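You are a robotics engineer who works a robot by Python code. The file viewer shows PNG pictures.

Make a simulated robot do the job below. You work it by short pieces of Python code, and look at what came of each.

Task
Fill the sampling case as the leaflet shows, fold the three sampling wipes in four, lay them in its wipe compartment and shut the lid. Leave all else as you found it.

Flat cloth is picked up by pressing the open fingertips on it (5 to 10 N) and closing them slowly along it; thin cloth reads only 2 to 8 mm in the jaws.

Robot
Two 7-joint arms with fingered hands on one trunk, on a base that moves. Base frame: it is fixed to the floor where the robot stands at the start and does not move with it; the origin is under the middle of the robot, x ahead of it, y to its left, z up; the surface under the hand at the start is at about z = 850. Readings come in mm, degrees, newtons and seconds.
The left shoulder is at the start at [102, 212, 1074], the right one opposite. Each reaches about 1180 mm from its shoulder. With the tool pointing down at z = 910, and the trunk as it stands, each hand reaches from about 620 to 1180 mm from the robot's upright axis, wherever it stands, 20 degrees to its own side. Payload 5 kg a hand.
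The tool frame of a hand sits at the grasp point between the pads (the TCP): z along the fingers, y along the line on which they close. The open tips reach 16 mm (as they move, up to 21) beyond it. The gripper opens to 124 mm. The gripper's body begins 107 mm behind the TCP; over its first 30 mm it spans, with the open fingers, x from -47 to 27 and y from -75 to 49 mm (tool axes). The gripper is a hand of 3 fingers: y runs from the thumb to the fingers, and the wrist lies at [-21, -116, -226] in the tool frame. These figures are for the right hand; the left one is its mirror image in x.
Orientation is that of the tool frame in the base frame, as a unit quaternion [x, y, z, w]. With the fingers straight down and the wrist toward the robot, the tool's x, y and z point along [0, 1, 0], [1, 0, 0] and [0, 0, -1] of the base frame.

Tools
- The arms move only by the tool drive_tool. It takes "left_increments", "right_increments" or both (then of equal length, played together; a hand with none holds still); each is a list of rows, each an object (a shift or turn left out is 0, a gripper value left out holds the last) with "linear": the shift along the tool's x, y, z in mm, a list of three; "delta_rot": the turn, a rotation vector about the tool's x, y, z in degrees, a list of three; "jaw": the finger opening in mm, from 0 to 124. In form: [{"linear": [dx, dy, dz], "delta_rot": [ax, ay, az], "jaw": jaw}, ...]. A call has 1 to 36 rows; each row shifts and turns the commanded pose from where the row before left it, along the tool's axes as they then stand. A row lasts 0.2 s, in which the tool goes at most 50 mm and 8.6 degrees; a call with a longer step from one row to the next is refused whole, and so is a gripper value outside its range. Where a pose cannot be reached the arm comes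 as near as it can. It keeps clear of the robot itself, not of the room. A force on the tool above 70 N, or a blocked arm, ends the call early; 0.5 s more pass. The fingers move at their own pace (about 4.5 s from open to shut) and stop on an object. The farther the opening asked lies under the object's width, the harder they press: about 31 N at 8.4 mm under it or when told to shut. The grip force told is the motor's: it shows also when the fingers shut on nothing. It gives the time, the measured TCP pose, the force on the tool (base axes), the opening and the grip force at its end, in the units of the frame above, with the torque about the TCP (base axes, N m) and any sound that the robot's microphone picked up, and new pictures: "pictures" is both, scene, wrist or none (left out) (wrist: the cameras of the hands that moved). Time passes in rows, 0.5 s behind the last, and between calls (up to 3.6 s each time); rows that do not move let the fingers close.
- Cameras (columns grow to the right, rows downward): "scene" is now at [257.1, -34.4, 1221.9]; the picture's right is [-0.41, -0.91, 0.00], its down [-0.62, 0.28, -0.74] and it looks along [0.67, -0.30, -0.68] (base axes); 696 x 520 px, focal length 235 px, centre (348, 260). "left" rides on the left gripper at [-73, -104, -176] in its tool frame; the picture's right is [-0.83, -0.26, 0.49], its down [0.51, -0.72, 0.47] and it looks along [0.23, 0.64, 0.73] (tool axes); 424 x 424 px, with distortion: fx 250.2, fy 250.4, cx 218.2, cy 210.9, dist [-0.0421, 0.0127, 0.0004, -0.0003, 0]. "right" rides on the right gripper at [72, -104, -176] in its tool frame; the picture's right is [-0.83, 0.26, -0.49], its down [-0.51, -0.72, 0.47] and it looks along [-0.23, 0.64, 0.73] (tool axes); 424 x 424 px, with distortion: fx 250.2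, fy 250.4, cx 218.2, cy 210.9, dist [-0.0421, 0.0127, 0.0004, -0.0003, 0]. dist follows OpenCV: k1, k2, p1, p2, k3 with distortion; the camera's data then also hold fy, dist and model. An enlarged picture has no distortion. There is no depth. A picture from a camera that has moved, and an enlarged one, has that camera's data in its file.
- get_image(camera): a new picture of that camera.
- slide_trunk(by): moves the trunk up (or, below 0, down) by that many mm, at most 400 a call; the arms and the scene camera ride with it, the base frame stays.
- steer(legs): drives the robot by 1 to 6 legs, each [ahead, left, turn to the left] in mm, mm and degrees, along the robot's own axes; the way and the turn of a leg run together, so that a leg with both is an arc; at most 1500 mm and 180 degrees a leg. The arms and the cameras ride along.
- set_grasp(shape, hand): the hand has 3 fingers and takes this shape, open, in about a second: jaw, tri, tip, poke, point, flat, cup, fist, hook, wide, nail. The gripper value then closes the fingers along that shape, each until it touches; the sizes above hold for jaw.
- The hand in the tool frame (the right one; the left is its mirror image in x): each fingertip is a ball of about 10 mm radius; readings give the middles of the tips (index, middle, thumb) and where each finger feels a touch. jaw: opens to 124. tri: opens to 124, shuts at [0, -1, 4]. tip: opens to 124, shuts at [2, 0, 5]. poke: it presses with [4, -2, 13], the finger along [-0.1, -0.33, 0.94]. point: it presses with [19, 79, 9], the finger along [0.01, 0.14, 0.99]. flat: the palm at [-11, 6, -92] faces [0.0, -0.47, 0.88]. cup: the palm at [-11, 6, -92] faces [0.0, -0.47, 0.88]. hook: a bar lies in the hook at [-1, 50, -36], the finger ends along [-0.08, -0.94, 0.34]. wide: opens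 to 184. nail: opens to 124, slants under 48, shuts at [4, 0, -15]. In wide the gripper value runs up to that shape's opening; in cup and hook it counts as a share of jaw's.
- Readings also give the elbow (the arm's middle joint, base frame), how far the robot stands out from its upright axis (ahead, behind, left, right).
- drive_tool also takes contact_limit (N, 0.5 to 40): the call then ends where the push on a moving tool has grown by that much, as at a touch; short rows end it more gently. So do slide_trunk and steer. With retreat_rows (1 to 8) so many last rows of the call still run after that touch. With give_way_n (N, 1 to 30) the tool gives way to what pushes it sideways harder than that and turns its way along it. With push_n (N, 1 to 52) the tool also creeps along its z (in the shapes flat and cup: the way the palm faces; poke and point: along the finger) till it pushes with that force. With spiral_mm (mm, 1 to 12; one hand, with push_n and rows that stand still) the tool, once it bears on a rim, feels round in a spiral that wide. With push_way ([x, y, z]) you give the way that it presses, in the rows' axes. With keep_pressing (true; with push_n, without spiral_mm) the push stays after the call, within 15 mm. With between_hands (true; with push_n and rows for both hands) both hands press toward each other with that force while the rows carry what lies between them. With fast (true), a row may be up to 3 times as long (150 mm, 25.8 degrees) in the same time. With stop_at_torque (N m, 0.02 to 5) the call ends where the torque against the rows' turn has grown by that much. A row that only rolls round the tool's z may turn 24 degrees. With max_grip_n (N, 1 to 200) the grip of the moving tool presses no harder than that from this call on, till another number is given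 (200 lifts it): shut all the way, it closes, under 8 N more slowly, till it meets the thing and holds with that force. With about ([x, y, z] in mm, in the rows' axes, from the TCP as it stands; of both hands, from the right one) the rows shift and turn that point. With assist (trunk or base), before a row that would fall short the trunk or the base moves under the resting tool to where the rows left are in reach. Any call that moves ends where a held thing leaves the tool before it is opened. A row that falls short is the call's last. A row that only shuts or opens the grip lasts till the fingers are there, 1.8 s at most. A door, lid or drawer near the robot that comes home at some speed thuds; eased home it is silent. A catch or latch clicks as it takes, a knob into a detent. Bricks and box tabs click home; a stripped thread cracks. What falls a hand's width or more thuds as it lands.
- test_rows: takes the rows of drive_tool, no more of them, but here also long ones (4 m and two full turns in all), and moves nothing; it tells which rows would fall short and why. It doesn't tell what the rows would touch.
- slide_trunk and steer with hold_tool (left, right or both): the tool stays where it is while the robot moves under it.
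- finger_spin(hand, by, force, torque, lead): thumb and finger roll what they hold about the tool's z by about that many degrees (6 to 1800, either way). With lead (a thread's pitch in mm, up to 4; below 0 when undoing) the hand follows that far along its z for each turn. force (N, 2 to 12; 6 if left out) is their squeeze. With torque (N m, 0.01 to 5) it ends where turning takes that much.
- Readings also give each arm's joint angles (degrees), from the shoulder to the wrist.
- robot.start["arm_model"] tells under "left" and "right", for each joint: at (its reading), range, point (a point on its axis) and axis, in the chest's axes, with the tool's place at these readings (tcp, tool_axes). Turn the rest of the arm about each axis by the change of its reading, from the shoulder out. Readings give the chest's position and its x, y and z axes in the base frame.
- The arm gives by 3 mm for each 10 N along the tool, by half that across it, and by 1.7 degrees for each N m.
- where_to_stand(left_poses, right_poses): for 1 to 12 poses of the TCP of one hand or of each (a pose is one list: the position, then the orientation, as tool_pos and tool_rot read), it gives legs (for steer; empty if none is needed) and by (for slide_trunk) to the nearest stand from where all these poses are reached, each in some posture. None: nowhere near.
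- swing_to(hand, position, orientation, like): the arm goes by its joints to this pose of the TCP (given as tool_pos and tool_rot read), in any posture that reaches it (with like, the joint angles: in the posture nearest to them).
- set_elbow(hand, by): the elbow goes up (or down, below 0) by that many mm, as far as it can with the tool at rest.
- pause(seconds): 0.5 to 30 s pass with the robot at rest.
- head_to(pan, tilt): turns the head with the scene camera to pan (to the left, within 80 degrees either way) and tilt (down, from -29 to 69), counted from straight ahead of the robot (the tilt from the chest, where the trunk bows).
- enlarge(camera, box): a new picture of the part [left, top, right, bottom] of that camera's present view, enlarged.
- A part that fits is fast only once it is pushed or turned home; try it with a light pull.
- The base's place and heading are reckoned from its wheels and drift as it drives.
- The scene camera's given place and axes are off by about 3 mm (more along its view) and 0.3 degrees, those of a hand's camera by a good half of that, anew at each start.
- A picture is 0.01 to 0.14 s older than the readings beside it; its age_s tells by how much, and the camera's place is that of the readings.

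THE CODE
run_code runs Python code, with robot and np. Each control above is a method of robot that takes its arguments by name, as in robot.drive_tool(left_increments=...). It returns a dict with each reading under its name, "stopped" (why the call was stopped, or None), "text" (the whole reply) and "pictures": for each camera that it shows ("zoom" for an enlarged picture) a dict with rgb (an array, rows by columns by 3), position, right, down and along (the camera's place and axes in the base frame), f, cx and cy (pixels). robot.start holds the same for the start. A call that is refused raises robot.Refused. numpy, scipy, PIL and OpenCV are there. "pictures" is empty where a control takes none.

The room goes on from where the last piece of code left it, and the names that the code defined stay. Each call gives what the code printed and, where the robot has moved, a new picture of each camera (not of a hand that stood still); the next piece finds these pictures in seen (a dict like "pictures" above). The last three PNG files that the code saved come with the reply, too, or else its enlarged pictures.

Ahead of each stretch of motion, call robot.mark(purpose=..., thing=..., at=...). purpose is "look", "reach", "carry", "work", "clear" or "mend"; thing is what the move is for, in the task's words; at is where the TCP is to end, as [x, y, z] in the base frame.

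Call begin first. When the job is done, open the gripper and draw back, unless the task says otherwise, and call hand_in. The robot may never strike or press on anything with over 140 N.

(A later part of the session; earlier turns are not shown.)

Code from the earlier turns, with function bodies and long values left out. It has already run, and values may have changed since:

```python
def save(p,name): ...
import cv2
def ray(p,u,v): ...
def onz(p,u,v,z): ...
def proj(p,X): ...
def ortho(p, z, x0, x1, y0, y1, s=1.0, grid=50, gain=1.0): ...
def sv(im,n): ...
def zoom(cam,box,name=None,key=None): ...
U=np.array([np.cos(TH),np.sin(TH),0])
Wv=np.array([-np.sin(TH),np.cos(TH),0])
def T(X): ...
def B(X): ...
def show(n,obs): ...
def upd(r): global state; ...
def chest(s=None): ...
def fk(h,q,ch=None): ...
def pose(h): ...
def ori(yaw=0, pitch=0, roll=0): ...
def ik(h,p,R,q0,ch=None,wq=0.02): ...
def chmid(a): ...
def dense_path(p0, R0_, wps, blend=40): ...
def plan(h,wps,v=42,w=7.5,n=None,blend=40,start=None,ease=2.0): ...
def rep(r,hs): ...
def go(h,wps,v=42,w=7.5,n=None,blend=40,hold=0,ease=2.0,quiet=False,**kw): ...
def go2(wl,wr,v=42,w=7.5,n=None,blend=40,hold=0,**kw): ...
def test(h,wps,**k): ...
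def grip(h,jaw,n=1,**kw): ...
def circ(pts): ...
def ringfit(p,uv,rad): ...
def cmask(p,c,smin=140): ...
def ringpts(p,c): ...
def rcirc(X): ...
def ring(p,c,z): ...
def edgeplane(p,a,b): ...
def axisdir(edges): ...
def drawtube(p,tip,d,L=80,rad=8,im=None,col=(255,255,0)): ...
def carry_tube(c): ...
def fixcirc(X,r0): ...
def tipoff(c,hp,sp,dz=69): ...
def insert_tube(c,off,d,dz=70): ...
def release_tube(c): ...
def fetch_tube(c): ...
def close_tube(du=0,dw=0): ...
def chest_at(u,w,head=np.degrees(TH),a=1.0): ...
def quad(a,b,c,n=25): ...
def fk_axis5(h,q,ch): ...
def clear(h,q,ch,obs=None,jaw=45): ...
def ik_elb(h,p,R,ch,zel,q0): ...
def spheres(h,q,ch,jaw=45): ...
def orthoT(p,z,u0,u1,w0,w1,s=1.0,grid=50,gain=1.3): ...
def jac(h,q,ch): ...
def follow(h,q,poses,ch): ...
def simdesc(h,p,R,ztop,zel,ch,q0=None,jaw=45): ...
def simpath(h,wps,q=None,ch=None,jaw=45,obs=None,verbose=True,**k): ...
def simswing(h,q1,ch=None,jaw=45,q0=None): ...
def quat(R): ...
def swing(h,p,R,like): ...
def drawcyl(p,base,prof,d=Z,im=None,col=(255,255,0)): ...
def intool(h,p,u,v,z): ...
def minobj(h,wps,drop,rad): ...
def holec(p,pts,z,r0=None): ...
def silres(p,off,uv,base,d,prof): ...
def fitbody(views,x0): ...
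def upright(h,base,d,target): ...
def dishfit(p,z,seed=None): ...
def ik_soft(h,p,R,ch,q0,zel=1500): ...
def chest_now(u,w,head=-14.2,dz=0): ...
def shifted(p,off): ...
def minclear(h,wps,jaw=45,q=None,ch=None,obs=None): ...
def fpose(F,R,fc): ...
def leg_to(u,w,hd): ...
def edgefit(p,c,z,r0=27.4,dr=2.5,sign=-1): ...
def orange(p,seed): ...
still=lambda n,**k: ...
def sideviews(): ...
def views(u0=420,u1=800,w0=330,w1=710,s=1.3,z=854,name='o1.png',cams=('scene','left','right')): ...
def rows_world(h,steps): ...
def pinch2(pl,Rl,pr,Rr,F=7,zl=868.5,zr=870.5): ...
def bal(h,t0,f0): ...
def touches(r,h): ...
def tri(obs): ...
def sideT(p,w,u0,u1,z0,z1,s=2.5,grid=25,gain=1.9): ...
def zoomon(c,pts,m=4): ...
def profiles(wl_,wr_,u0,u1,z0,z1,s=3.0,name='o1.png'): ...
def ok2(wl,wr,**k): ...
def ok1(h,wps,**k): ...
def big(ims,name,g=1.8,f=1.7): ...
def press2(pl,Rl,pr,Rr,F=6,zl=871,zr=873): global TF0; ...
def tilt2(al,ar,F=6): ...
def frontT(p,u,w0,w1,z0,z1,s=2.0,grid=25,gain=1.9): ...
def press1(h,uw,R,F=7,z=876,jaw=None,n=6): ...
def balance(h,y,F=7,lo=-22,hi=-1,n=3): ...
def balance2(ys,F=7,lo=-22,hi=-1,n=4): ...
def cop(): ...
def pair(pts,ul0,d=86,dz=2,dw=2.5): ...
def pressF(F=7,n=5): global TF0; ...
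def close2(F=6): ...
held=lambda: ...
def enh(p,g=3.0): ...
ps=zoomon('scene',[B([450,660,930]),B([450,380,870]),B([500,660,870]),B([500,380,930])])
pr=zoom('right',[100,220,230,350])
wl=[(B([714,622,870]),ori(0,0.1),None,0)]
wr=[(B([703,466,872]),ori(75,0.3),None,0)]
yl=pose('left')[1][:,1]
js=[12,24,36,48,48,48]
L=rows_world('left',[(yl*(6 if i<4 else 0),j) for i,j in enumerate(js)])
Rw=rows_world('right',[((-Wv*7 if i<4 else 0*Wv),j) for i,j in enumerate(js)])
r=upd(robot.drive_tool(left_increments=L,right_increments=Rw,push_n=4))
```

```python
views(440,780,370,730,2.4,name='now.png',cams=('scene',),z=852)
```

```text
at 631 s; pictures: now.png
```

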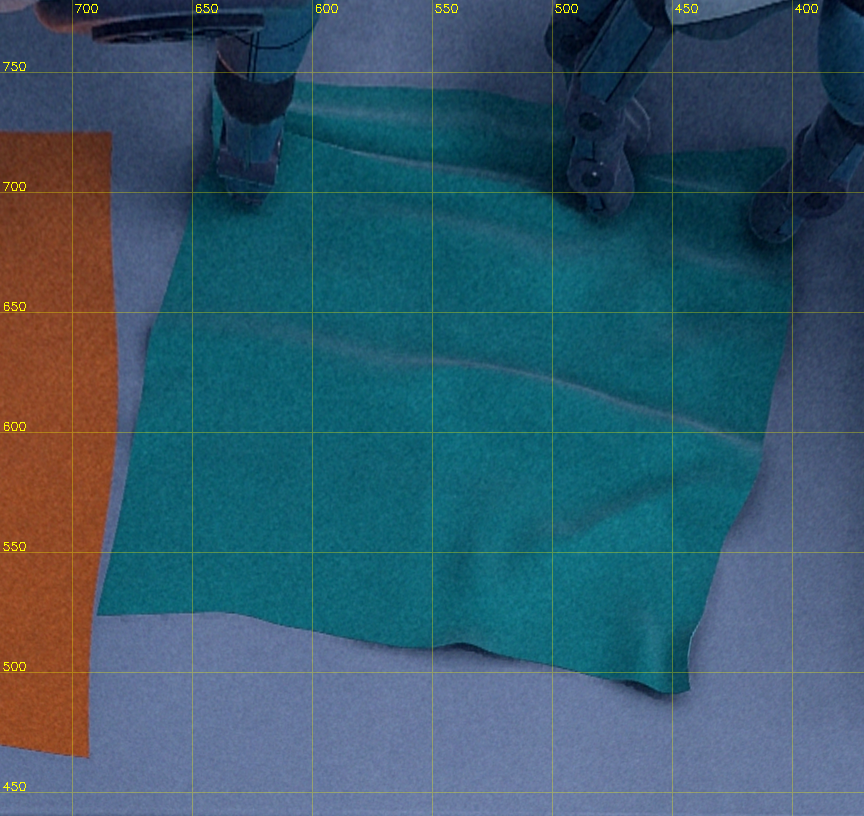

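```python
robot.mark(purpose='reach',thing='green sampling wipe',at=B([559,651,866]).tolist())
pl_=T(pose('left')[0]); pr_=T(pose('right')[0])
wl=[(B(pl_+[0,0,48]),ori(0,0.1),None,25),(B([570,649,920]),ori(-9,0.1),41,25),(B([559,651,882]),ori(-10,0.1),None,0)]
wr=[(B(pr_+[-4,0,50]),ori(72,0.3),None,25),(B([548,459,922]),ori(-3,0.4),41,25),(B([536,461,884]),ori(-8,0.4),None,0)]
minclear('right',wr,50)
if ok2(wl,wr,v=36):
    r=go2(wl,wr,v=36,hold=1)
    views(460,640,400,720,2.0,name='now.png',z=852)
```

```text
min clear ('cuff', 5) at [703. 436. 872.] end q [ 61.  57. -85. 135.  15. -85.  91.]
left T [558.5 650.  881.8] F(T) [ 0.1 -0.1  0.4] grip 42.5 0.1 q [  78.   42. -102.  129.   20.  -79.   90.] elb [ 434. 1125. 1194.]
right T [536.7 461.3 882.8] F(T) [0.  0.2 0.3] grip 42.0 0.1 q [ 60.  57. -85. 136.  15. -84.  91.] elb [ 305.   31. 1164.]
   | left joints allow a turn about the tool's z of: [70.0, -80.0]
   | right joints allow a turn about the tool's z of: [70.0, -280.0]
at 634 s; pictures: scene, right, left, now.png
```

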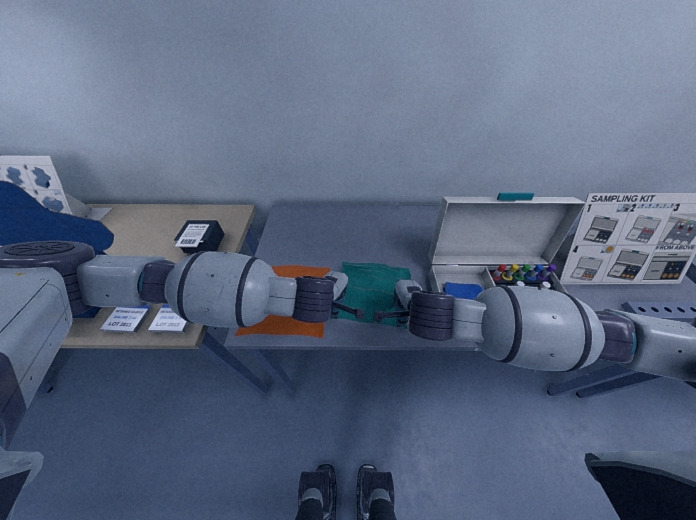

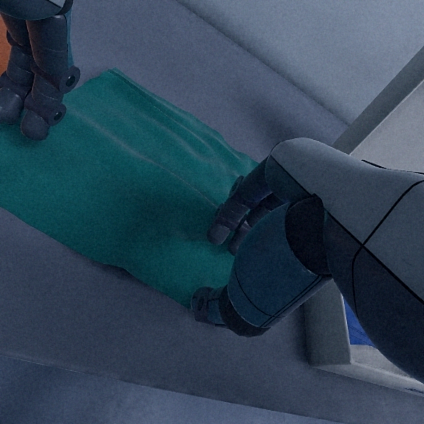

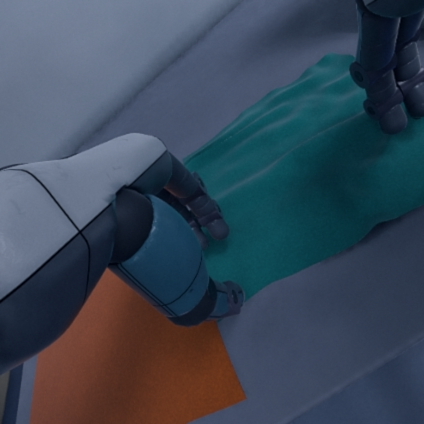

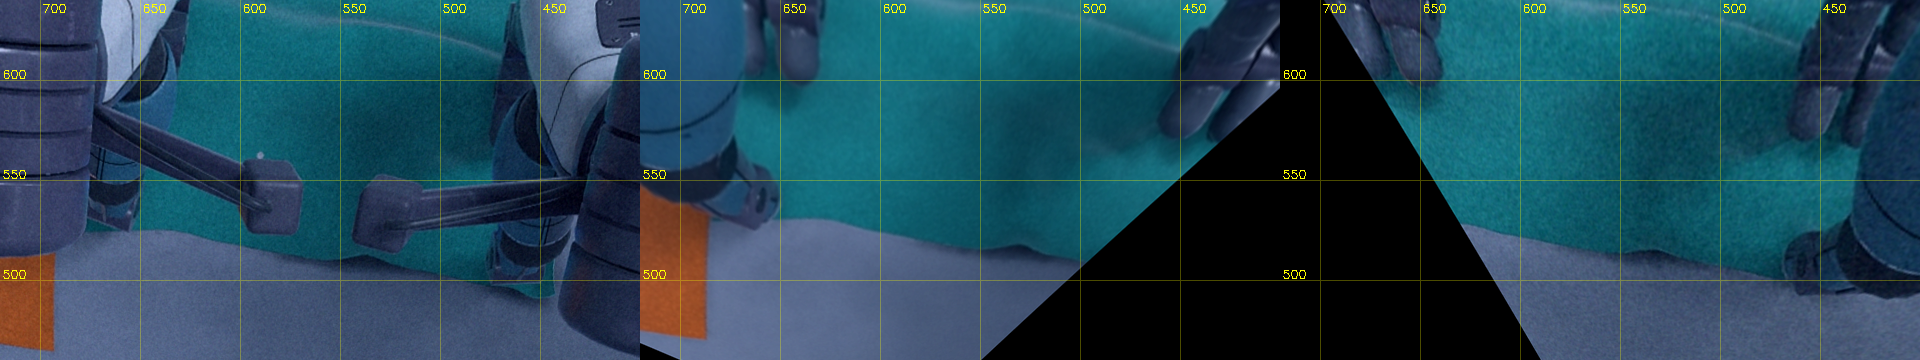

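```python
wl=[(B([561,651,870]),ori(-10,0.1),None,0)]; wr=[(B([534,462,872]),ori(-8,0.4),None,0)]
go2(wl,wr,v=14,hold=1)
pressF(6,6)
```

```text
left T [561.5 651.  869.9] F(T) [0.2 0.  0.4] grip 42.5 0.2 q [  78.   42. -103.  128.   20.  -76.   89.] elb [ 434. 1125. 1195.]
right T [533.3 461.5 872.1] F(T) [ 0.2 -0.3  0.4] grip 42.0 0.0 q [ 59.  56. -85. 135.  14. -84.  91.] elb [ 303.   32. 1161.]
   | left joints allow a turn about the tool's z of: [70.0, -80.0]
   | right joints allow a turn about the tool's z of: [40.0, -280.0]
left [560.7 650.9 865.4] (array([  0.4, -32.3]), array([ 0.6,  0.5, -6.9])) [None, None, [-3.7, -34.6, 15.8]] 40.9
right [532.7 462.4 866.7] (array([  6.8, -25.6]), array([-0.2,  1.2, -6.9])) [None, None, [4.5, -33.8, 15.4]] 40.7
at 637 s; pictures: scene, right, left
```

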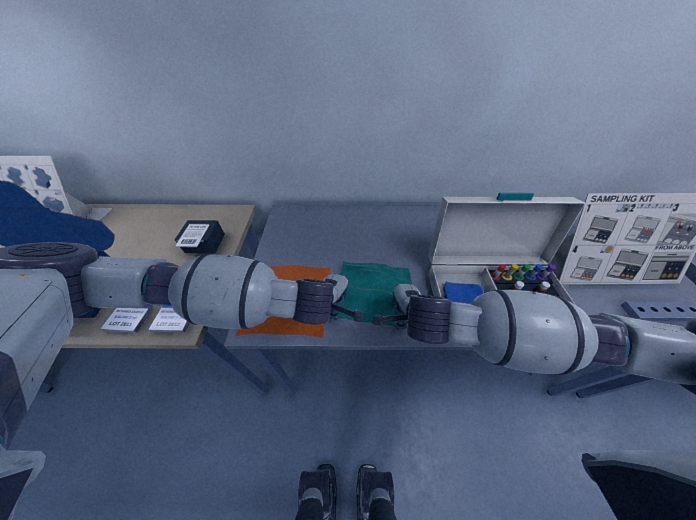

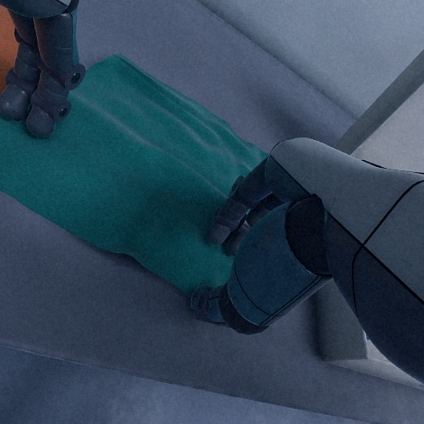

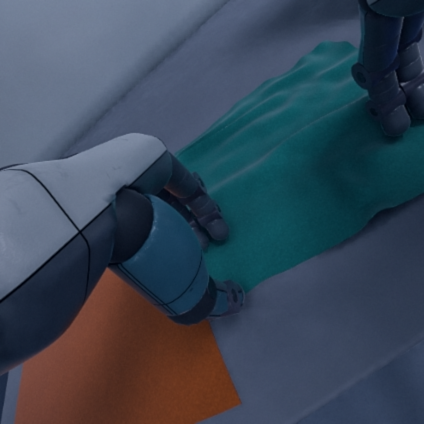

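```python
tilt2(0.6,0.35,6)
```

```text
left [561.2 650.7 865.7] pitch -0.41 (array([ -0.8, -30.9]), array([ 0.1, -0.1, -5.6])) [None, None, [-5.8, -36.9, 16.5]] [[-6.8, 30.1, 4.9], [16.6, 30.4, 5.1], [-1.7, -32.1, 3.6]] 39.6
right [532.4 461.7 866.4] pitch -0.13 (array([ -5.5, -34.7]), array([ 0.7, -0.1, -3.6])) [None, None, [5.0, -36.1, 16.7]] [[9.2, 29.8, 4.2], [-16.0, 31.1, 4.9], [-0.1, -32.1, 4.4]] 42.2
at 638 s; pictures: scene
```

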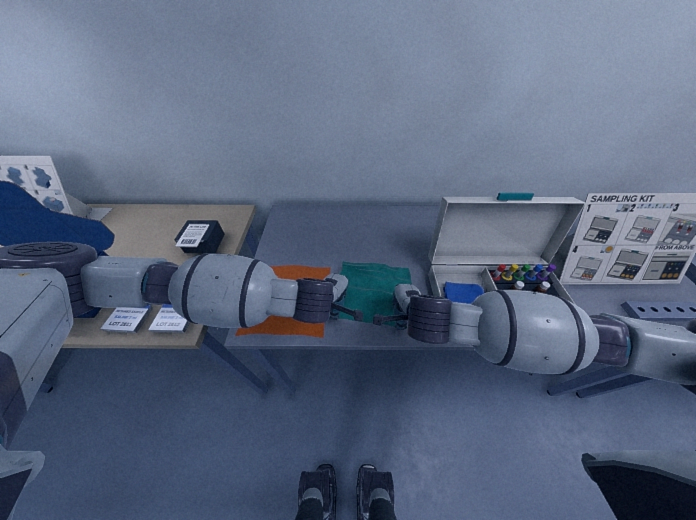

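```python
tilt2(0.7,0.8,6)
```

```text
left [561.5 650.6 865.4] pitch -0.8 (array([ 1.4, 34.4]), array([ 0.3,  0.2, -6.4])) [[-12.8, 31.5, 15.9], None, None] [[-6.8, 30.1, 4.9], [16.6, 30.4, 5.1], [-0.3, -31.0, 2.6]] 42.2
right [533.5 462.1 866.6] pitch -0.29 (array([ 7.9, 51.3]), array([-0.1, -0.7, -3.6])) None [[7.6, 29.3, 4.9], [-15.8, 30.2, 5.1], [-0.1, -32.1, 4.4]] 40.7
at 639 s; pictures: scene
```

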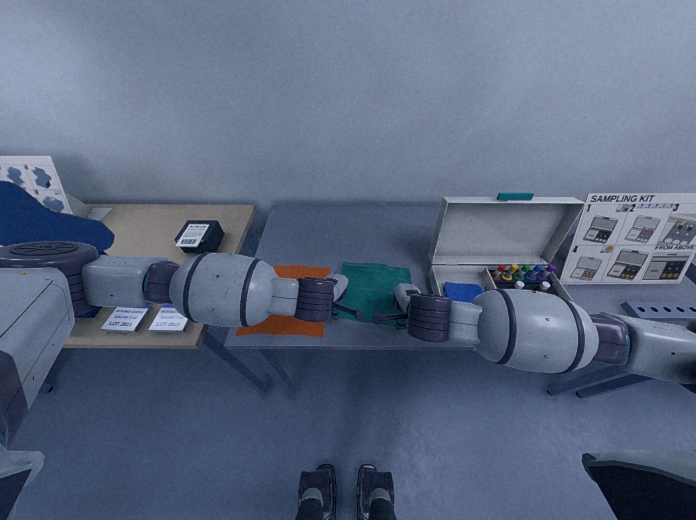

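```python
o=tilt2(-0.4,-0.45,6)
if all(-28<o[h][0][1]<22 for h in o):
    close2(6)
```

```text
left [560.7 650.9 865.5] pitch -0.41 (array([-1.6, 34.6]), array([-0.7, -0.4, -5.2])) None [[-9.0, 29.8, 5.4], [16.6, 30.4, 5.1], [-0.3, -31.0, 2.6]] 41.8
right [533.2 462.3 866.8] pitch -0.13 (array([ 8.2, 47.5]), array([ 0. , -0.8, -6.4])) None [[7.6, 29.3, 4.9], [-15.8, 30.2, 5.1], [-0.1, -32.1, 4.4]] 40.0
at 640 s; pictures: scene
```

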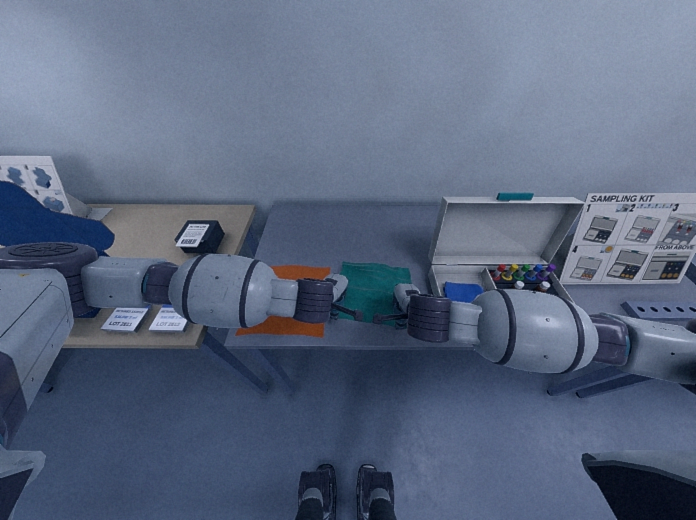

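```python
o=tilt2(-0.3,-0.3,6)
if all(-28<o[h][0][1]<22 for h in o):
    close2(6)
```

```text
left [560.9 651.1 865.2] pitch -0.41 (array([-1. , 38.3]), array([-0.9, -0.2, -4.6])) None [[-7.4, 30.3, 5.5], [16.6, 30.4, 5.1], [-0.3, -31.0, 2.6]] 42.7
right [532.8 461.8 867. ] pitch 0.22 (array([15.2, 43.5]), array([ 0.7,  0.4, -3.7])) [[14.3, 32.2, 17.4], None, None] [[9.0, 30.8, 4.7], [-15.8, 30.2, 5.1], [-0.1, -31.2, 3.9]] 40.0
at 642 s; pictures: scene
```

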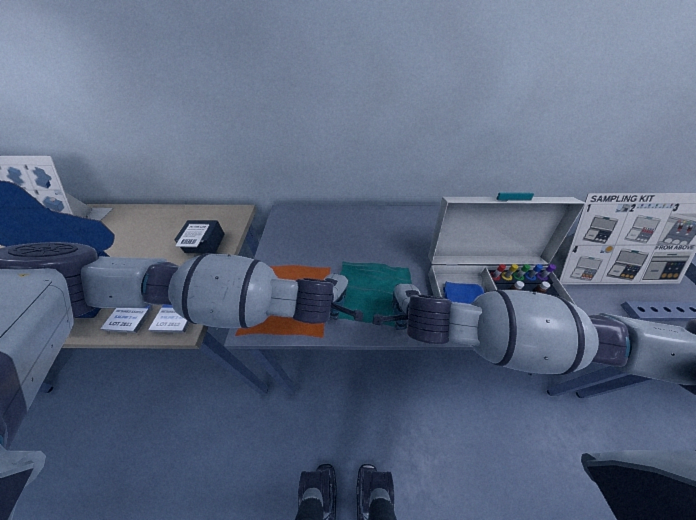

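```python
o=tilt2(-0.35,-0.35,6)
robot.mark(purpose='work',thing='green sampling wipe',at=pose('left')[0].tolist())
close2(6)
zl=list(sideviews()); sv(np.clip(cv2.resize(np.hstack(zl),None,fx=1.6,fy=1.6)*1.9,0,255).astype(np.uint8),'z1.png')
```

```text
left [560.9 651.1 865.4] pitch -0.06 (array([-7.9, 34.2]), array([ 0.5,  0.1, -4.5])) None [[-8.5, 30.0, 6.1], [16.6, 30.4, 5.1], [-0.3, -31.0, 2.6]] 41.8
right [532.6 462.3 866.5] pitch -0.03 (array([  6.4, -21.2]), array([ 0.4,  0.1, -5.4])) [None, None, [5.0, -35.1, 15.6]] [[9.1, 29.0, 3.8], [-15.8, 30.2, 5.1], [-0.3, -30.3, 2.6]] 41.8
left [560.7 650.7 865.5] 0.0 24.7 [[-10.0, 0.4, 4.9], [15.8, 1.1, 4.7], [-0.2, -8.0, 4.2]] None
right [532.8 462.2 867.2] 0.0 25.4 [[9.7, 2.7, 5.0], [-15.6, 0.7, 4.0], [0.0, -11.7, 4.2]] None
at 646 s; pictures: scene, right, left, z1.png
```

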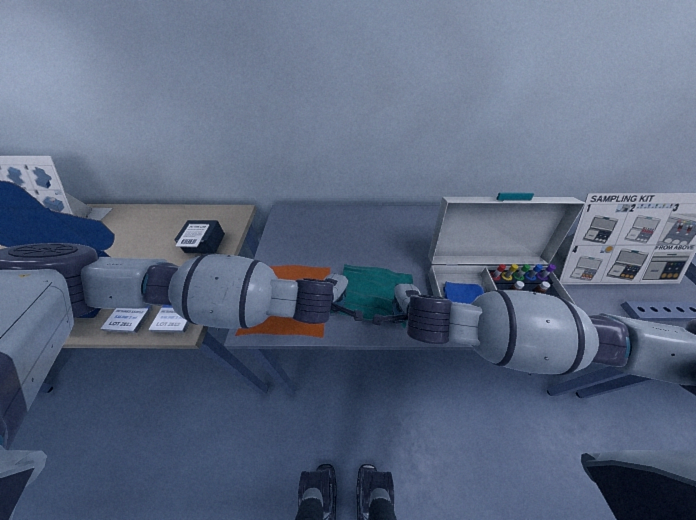

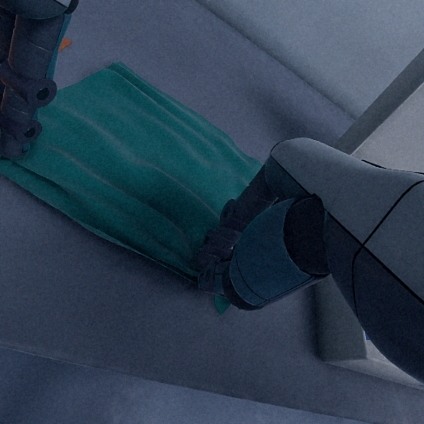

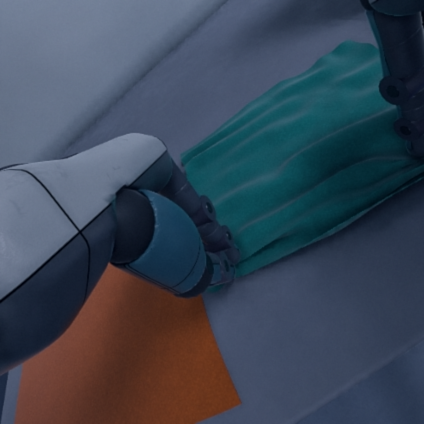

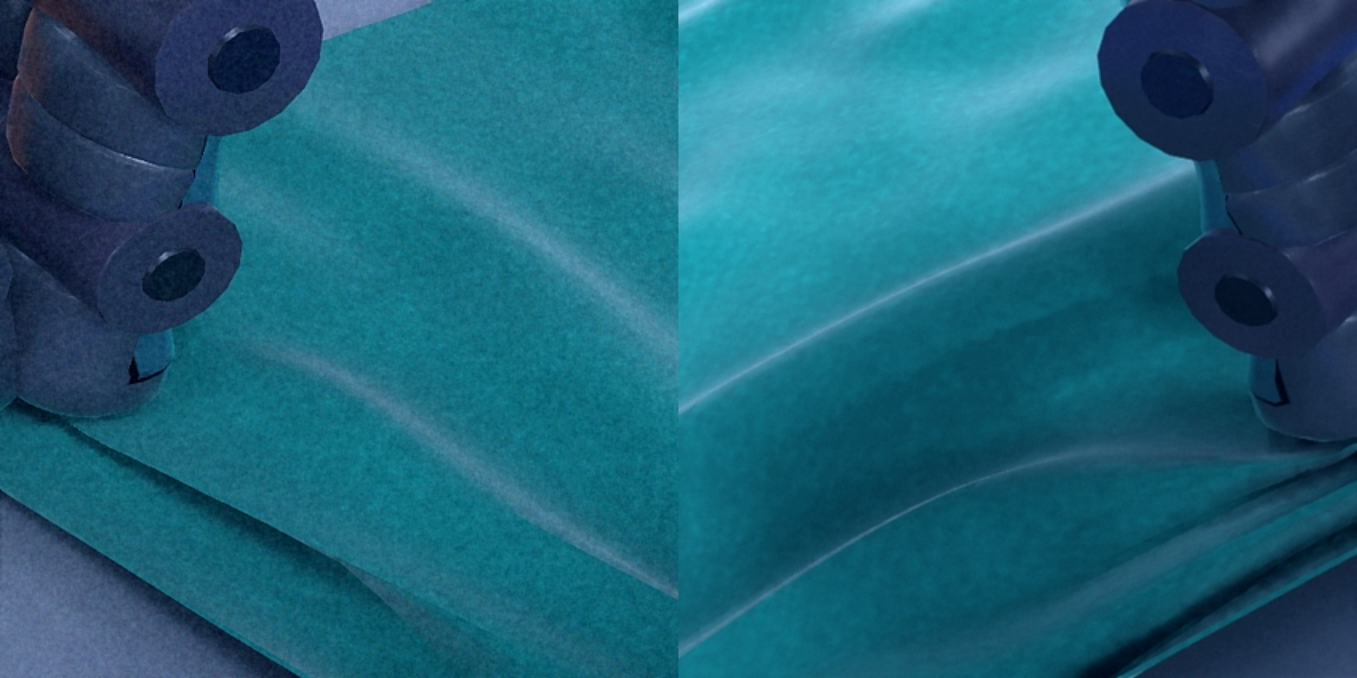

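```python
robot.mark(purpose='work',thing='green sampling wipe',at=B([505,636,1112]).tolist())
wl=[(B([563,650,902]),ori(-10,0),None,0)]; wr=[(B([536,461,904]),ori(-8,0),None,0)]
r=go2(wl,wr,v=14,hold=1)
print(held())
if held():
    wl=[(B([560,645,1010]),ori(-6,-6),None,50),(B([505,638,1114]),ori(-2,-14),None,0)]
    wr=[(B([548,455,1012]),ori(-2,-6),None,50),(B([505,448,1116]),ori(2,-14),None,0)]
    if ok2(wl,wr,v=28):
        r=go2(wl,wr,v=28,hold=2); print(held())
        ps=zoomon('scene',[B([470,700,1130]),B([470,380,850]),B([470,700,850]),B([540,380,1130])])
        sv(enh(ps),'z1.png')
```

```text
left T [563.8 649.9 899.6] F(T) [ 0.1 -1.5  0.4] grip 0.0 25.5 q [  79.   42. -101.  130.   22.  -79.   89.] elb [ 438. 1126. 1206.]
right T [536.2 461.1 902. ] F(T) [0.5 0.8 0.2] grip 0.0 24.9 q [ 60.  57. -83. 137.  17. -86.  89.] elb [ 307.   31. 1167.]
   | left joints allow a turn about the tool's z of: [70.0, -80.0]
   | right joints allow a turn about the tool's z of: [70.0, -270.0]
True
left T [ 505.5  638.4 1114. ] F(T) [ 0.8 -1.9  0.6] grip 0.0 25.0 q [ 96.  38. -83. 138.  66. -98.  95.] elb [ 485. 1100. 1317.]
right T [ 505.7  448.1 1115.6] F(T) [-0.2  1.1 -0.3] grip 0.0 25.2 q [ 81.  62. -66. 143.  66. -95.  74.] elb [ 329.    5. 1280.]
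   | left_mean force: [0.2, -1.74, 0.68]
   | right_mean force: [0.02, 1.06, -0.27]
   | left joints allow a turn about the tool's z of: [260.0, -80.0]
   | right joints allow a turn about the tool's z of: [90.0, -250.0]
True
at 650 s; pictures: scene, right, left, z1.png
```

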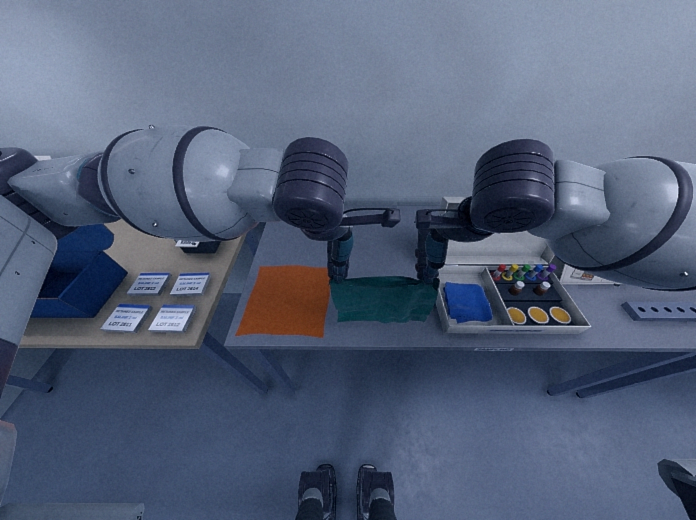

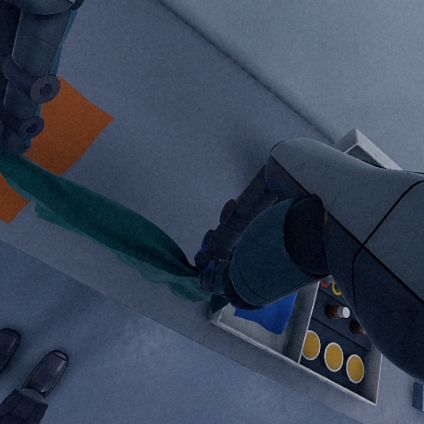

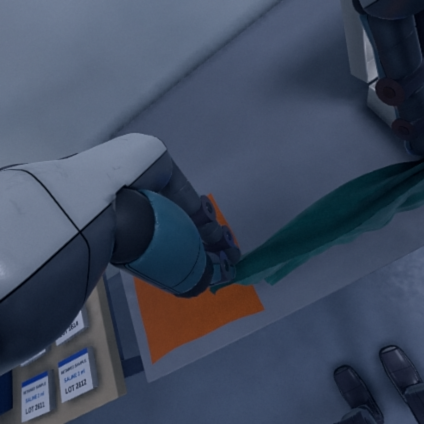

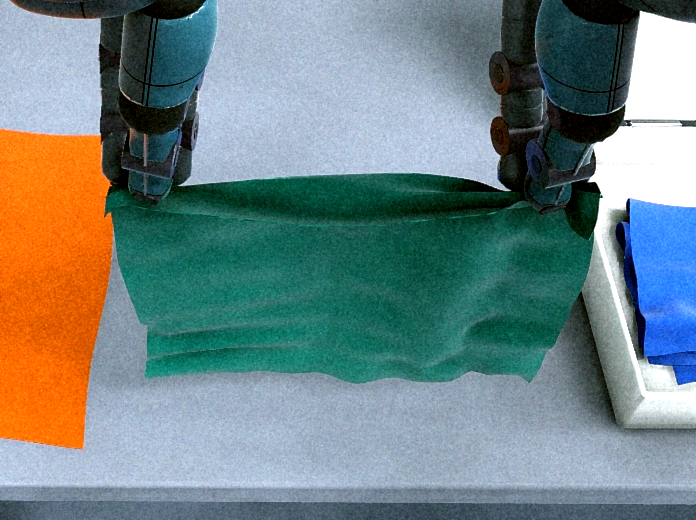

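```python
pr=zoom('right',[0,130,240,370]); pl=zoom('left',[200,110,424,334]); big([pr,pl],'z2.png',g=2.2,f=2.0)
```

```text
at 651 s; pictures: z2.png
```

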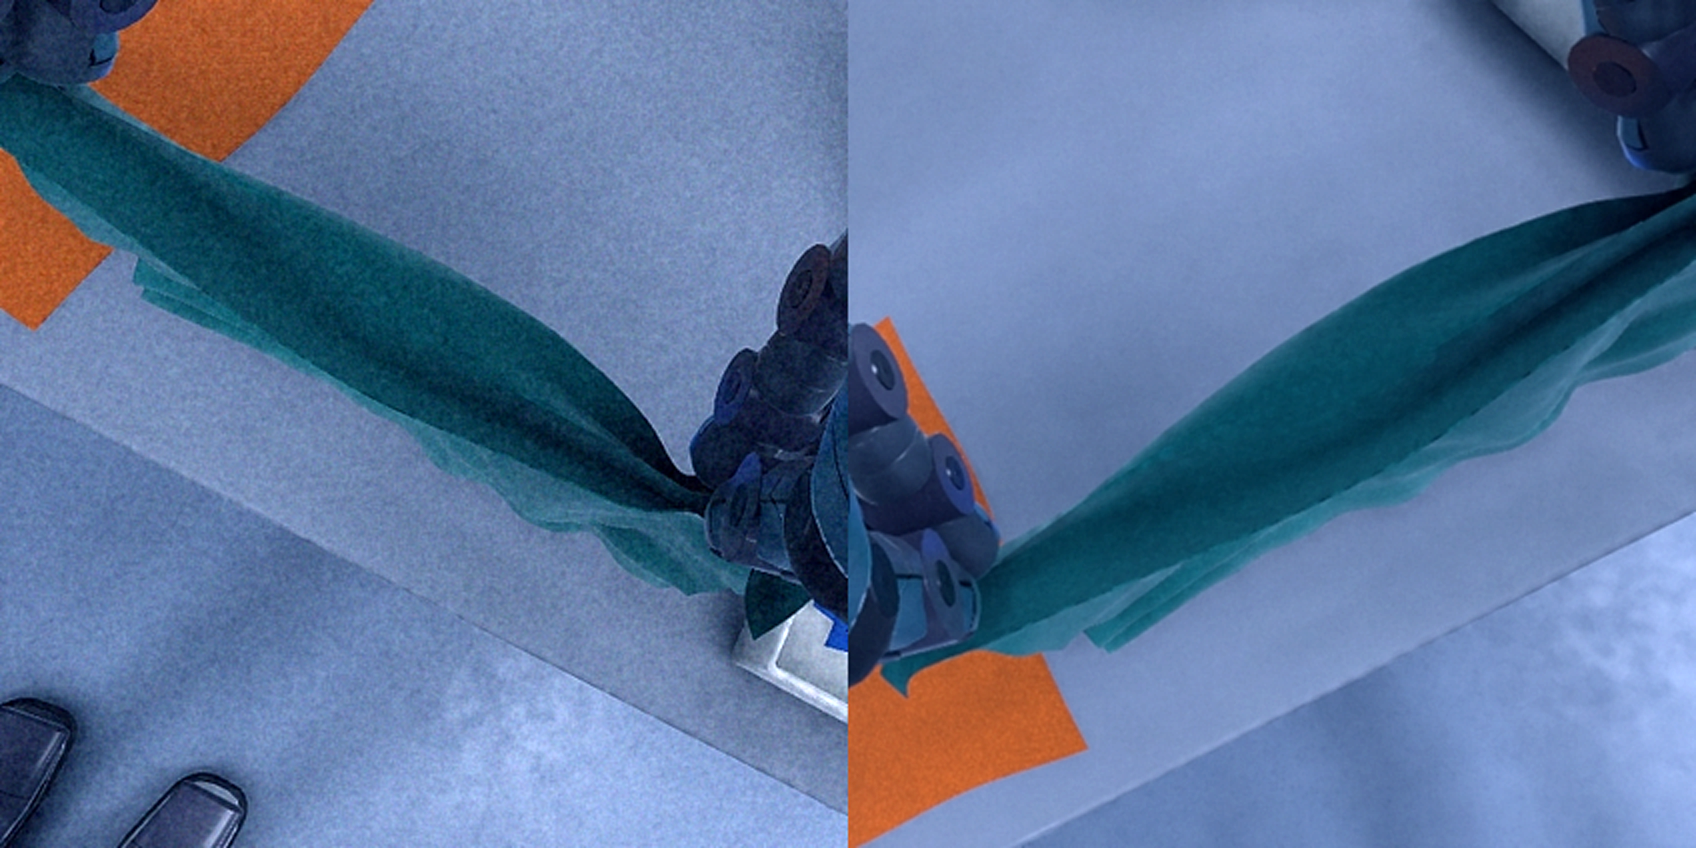

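```python
print('left low',tri([(ps,(146,377)),(pr,(142/2,297/2)),(pl,((1108-848)/2,652/2))]))
print('right low',tri([(ps,(530,382)),(pr,(695/2,596/2))]))
print('mid low',tri([(ps,(360,383)),(pr,(440/2,468/2)),(pl,((1415-848)/2,497/2))]))
print('left top corner',tri([(ps,(107,217)),(pl,((907-848)/2,697/2))]))
print('right top corner',tri([(ps,(590,238)),(pr,(754/2,638/2))]))
```

```text
left low (array([497., 652., 893.]), [1.8, 2.9, 2.9])
right low (array([497., 389., 881.]), [11.7, 11.7])
mid low (array([493., 513., 889.]), [1.3, 2.6, 3.7])
left top corner (array([ 488.,  663., 1088.]), [0.6, 0.6])
right top corner (array([ 467.,  431., 1100.]), [1.5, 1.5])
at 651 s; pictures: none, as the robot has not moved
```

```python
robot.mark(purpose='work',thing='green sampling wipe',at=B([665,640,955]).tolist())
wl=[(B([525,640,1068]),ori(-2,-12),None,20),(B([665,640,954]),ori(-2,0),None,0)]
wr=[(B([525,450,1070]),ori(2,-12),None,20),(B([665,450,955]),ori(2,0),None,0)]
if ok2(wl,wr,v=18):
    r=go2(wl,wr,v=18,hold=1); print(held())
    views(460,720,380,700,1.9,name='now.png',z=852)
```

```text
left T [664.7 640.  953.6] F(T) [ 0.1 -1.1  0.4] grip 0.0 24.6 q [ 85.  38. -94. 120.  34. -81.  87.] elb [ 471. 1097. 1237.]
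right T [664.3 449.7 955. ] F(T) [-0.4  0.8  0.3] grip 0.0 25.0 q [ 69.  56. -76. 124.  33. -74.  69.] elb [ 341.   35. 1204.]
   | left joints allow a turn about the tool's z of: [240.0, -90.0]
   | right joints allow a turn about the tool's z of: [100.0, -230.0]
True
at 655 s; pictures: scene, right, left, now.png
```

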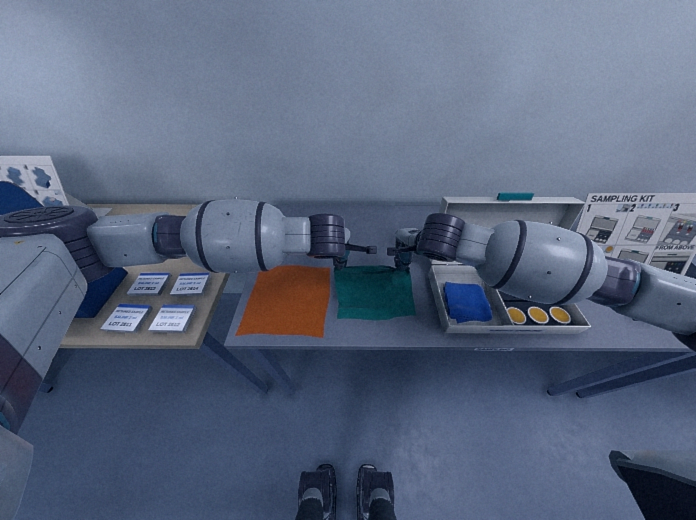

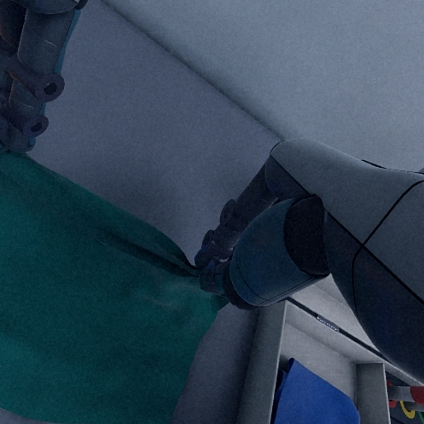

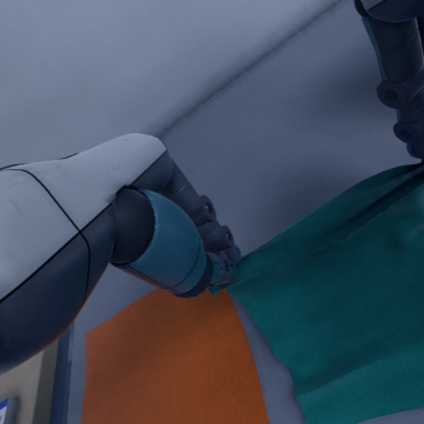

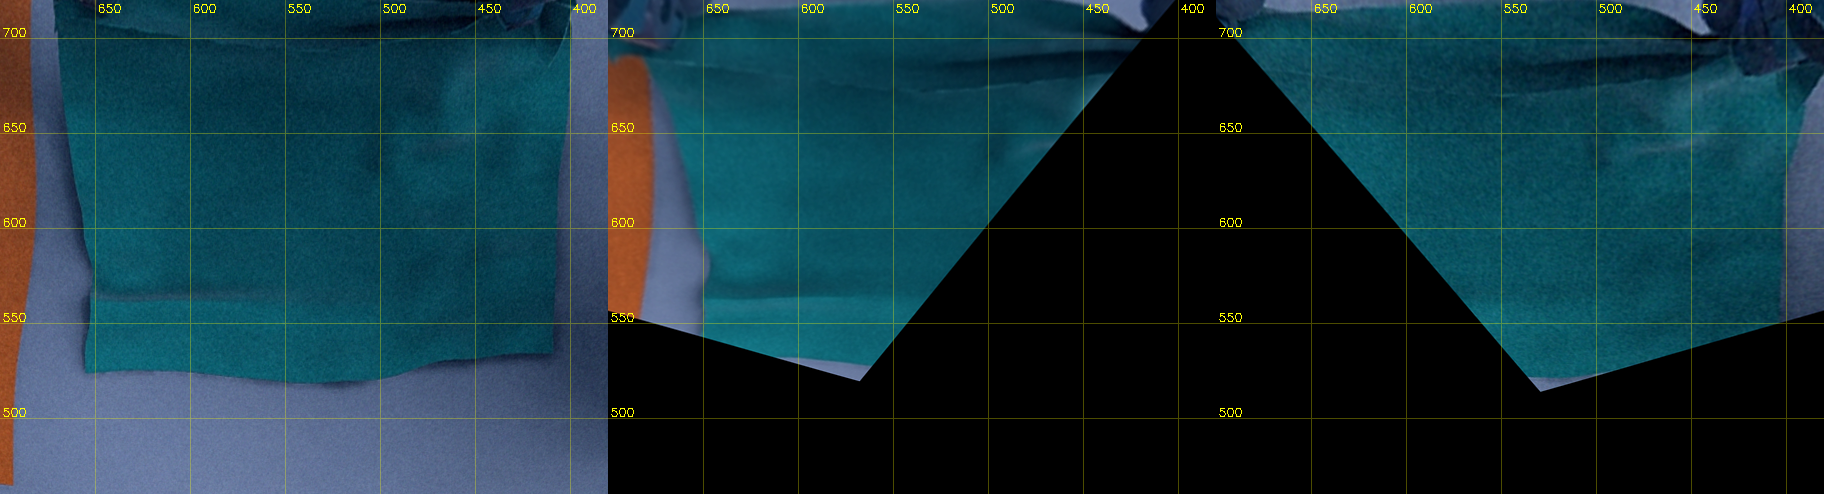

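```python
robot.mark(purpose='work',thing='green sampling wipe',at=B([546,626,878]).tolist())
arc=[(640,957),(595,945),(567,923),(549,898),(546,878)]
ws=[638,634,630,627,626]
wl=[(B([u,w,z]),ori(-2,0),None,18) for (u,z),w in zip(arc,ws)]
wr=[(B([u+du,w-190,z+1.5]),ori(2,0),None,18) for (u,z),w,du in zip(arc,ws,[0,1,3,4,4])]
if ok2(wl,wr,v=18):
    r=go2(wl,wr,v=18,hold=1); print(held())
    views(480,700,380,700,1.9,name='now.png',z=856)
```

```text
left T [546.2 625.8 878.1] F(T) [ 0.1 -0.9  0.3] grip 0.0 25.2 q [  76.   36. -102.  129.   20.  -87.   98.] elb [ 452. 1090. 1175.]
right T [550.4 435.6 879.4] F(T) [0.6 0.6 0.2] grip 0.0 25.0 q [ 59.  62. -82. 134.  18. -72.  79.] elb [ 275.    4. 1187.]
   | left joints allow a turn about the tool's z of: [80.0, -70.0]
   | right joints allow a turn about the tool's z of: [90.0, -260.0]
True
at 658 s; pictures: scene, right, left, now.png
```

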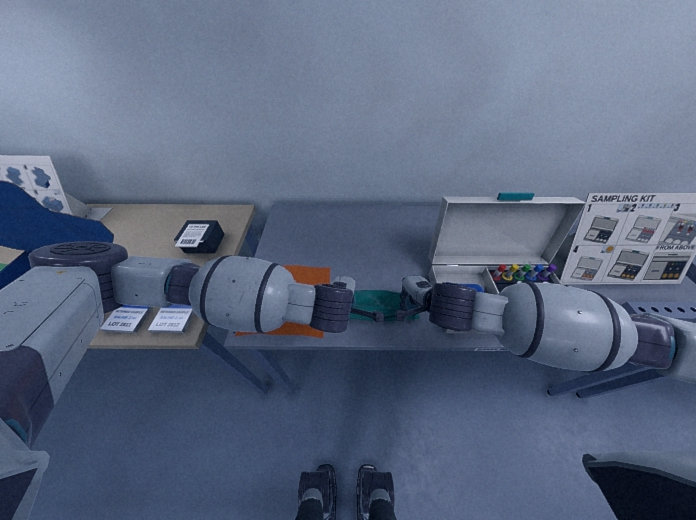

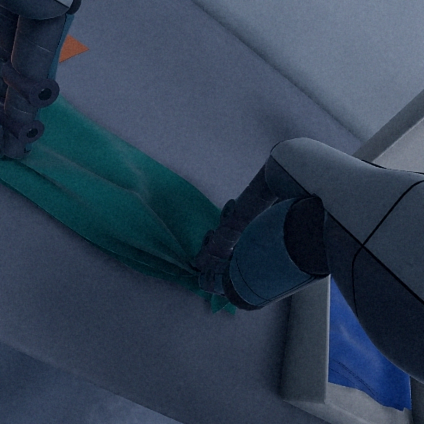

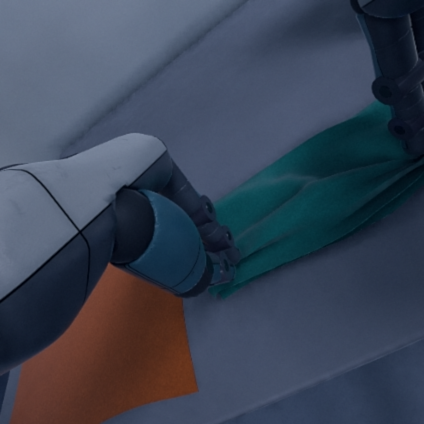

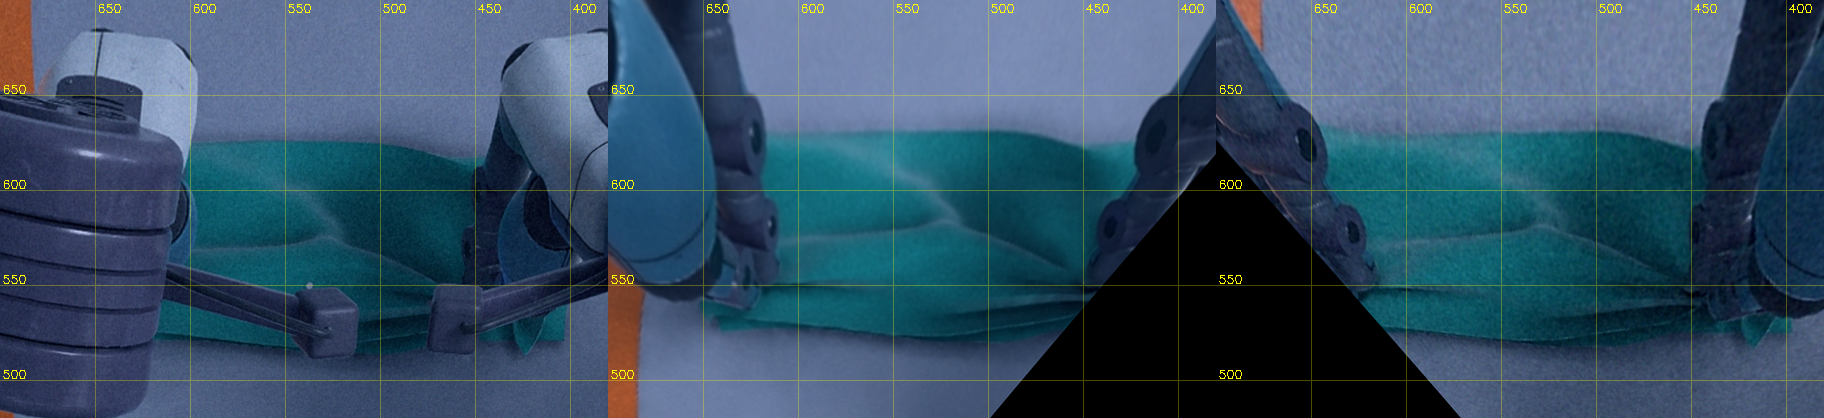

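```python
robot.mark(purpose='clear',thing='green sampling wipe',at=B([550,626,915]).tolist())
wl=[(B([546,626,871]),ori(-2,0),None,0)]; wr=[(B([550,436,873]),ori(2,0),None,0)]
go2(wl,wr,v=10)
L=rows_world('left',[(U*2,26),(U*2,26),(0*U,26),(0*U,26),(0*U,26)]); Rw=rows_world('right',[(U*2,26),(U*2,26),(0*U,26),(0*U,26),(0*U,26)])
r=upd(robot.drive_tool(left_increments=L,right_increments=Rw)); rep(r,['left','right'])
wl=[(B([552,626,925]),ori(-4,0),None,22),(B([600,590,938]),ori(-58,0),44,30),(B([619,530,925]),ori(-90,0.1),None,0)]
wr=[(B([553,436,927]),ori(4,0),None,22),(B([538,468,940]),ori(58,0),44,30),(B([535,522,927]),ori(90,0.1),None,0)]
print(ok2(wl,wr,v=36)); minclear('right',wr,44)
```

```text
left T [546.1 626.3 870.9] F(T) [ 0.1 -0.9  0.6] grip 0.0 24.8 q [  76.   36. -102.  128.   19.  -87.   98.] elb [ 453. 1087. 1174.]
right T [550.3 435.9 872.3] F(T) [0.1 1.2 0.2] grip 0.0 24.9 q [ 58.  62. -82. 133.  17. -72.  79.] elb [ 276.    6. 1183.]
   | left joints allow a turn about the tool's z of: [80.0, -70.0]
   | right joints allow a turn about the tool's z of: [90.0, -260.0]
left T [550.4 626.5 870.8] F(T) [-0.2 -0.3  0.2] grip 26.8 0.0 q [  76.   36. -102.  128.   20.  -87.   98.] elb [ 453. 1087. 1175.]
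right T [554.  435.7 872.5] F(T) [0.1 0.1 0.2] grip 26.4 0.3 q [ 59.  61. -82. 132.  18. -72.  78.] elb [ 276.    8. 1183.]
   | left_mean force: [-0.09, -0.08, 0.23]
   | right_mean force: [0.2, 0.05, 0.25]
   | left joints allow a turn about the tool's z of: [80.0, -70.0]
   | right joints allow a turn about the tool's z of: [90.0, -260.0]
True
min clear ('fing', 127) at [554. 436. 878.] end q [ 80.  58. -92. 122.  89. -46. -34.]
at 660 s; pictures: scene, right, left
```

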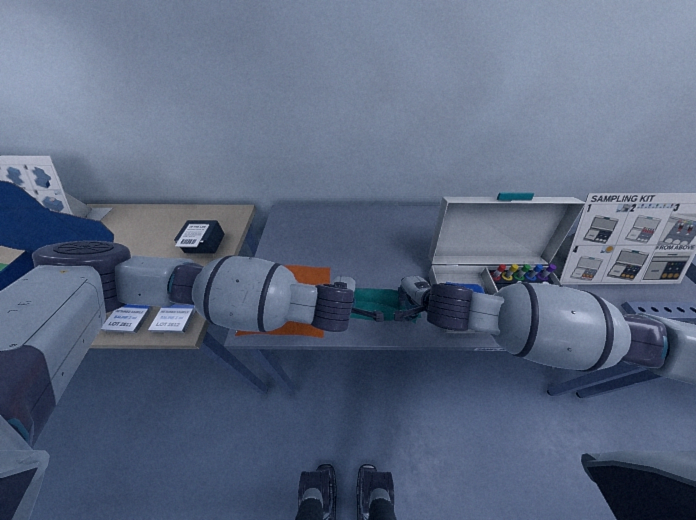

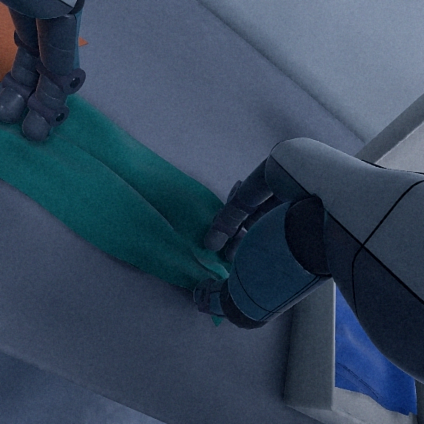

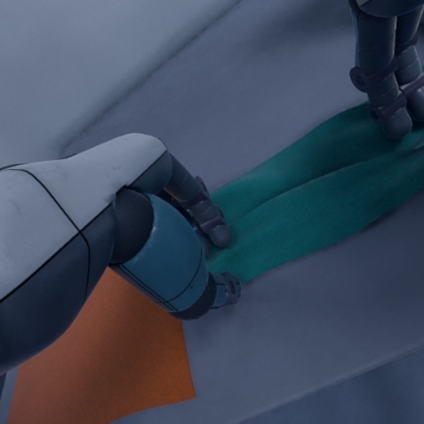

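```python
robot.mark(purpose='reach',thing='green sampling wipe',at=B([619,523,868]).tolist())
r=go2(wl,wr,v=36,hold=1)
views(480,680,370,690,1.9,name='now.png',z=857)
```

```text
left T [619.  530.2 925.8] F(T) [0.1 0.  0.3] grip 44.2 0.0 q [ 102.   28. -115.  105.   97.  -30.  -22.] elb [ 525. 1032. 1338.]
right T [535.8 521.5 927.3] F(T) [ 0.3 -0.3  0.6] grip 41.8 0.0 q [ 80.  58. -91. 122.  88. -46. -33.] elb [ 349.   25. 1248.]
   | left joints allow a turn about the tool's z of: [150.0, 0.0]
   | right joints allow a turn about the tool's z of: [120.0, -80.0]
at 663 s; pictures: scene, right, left, now.png
```

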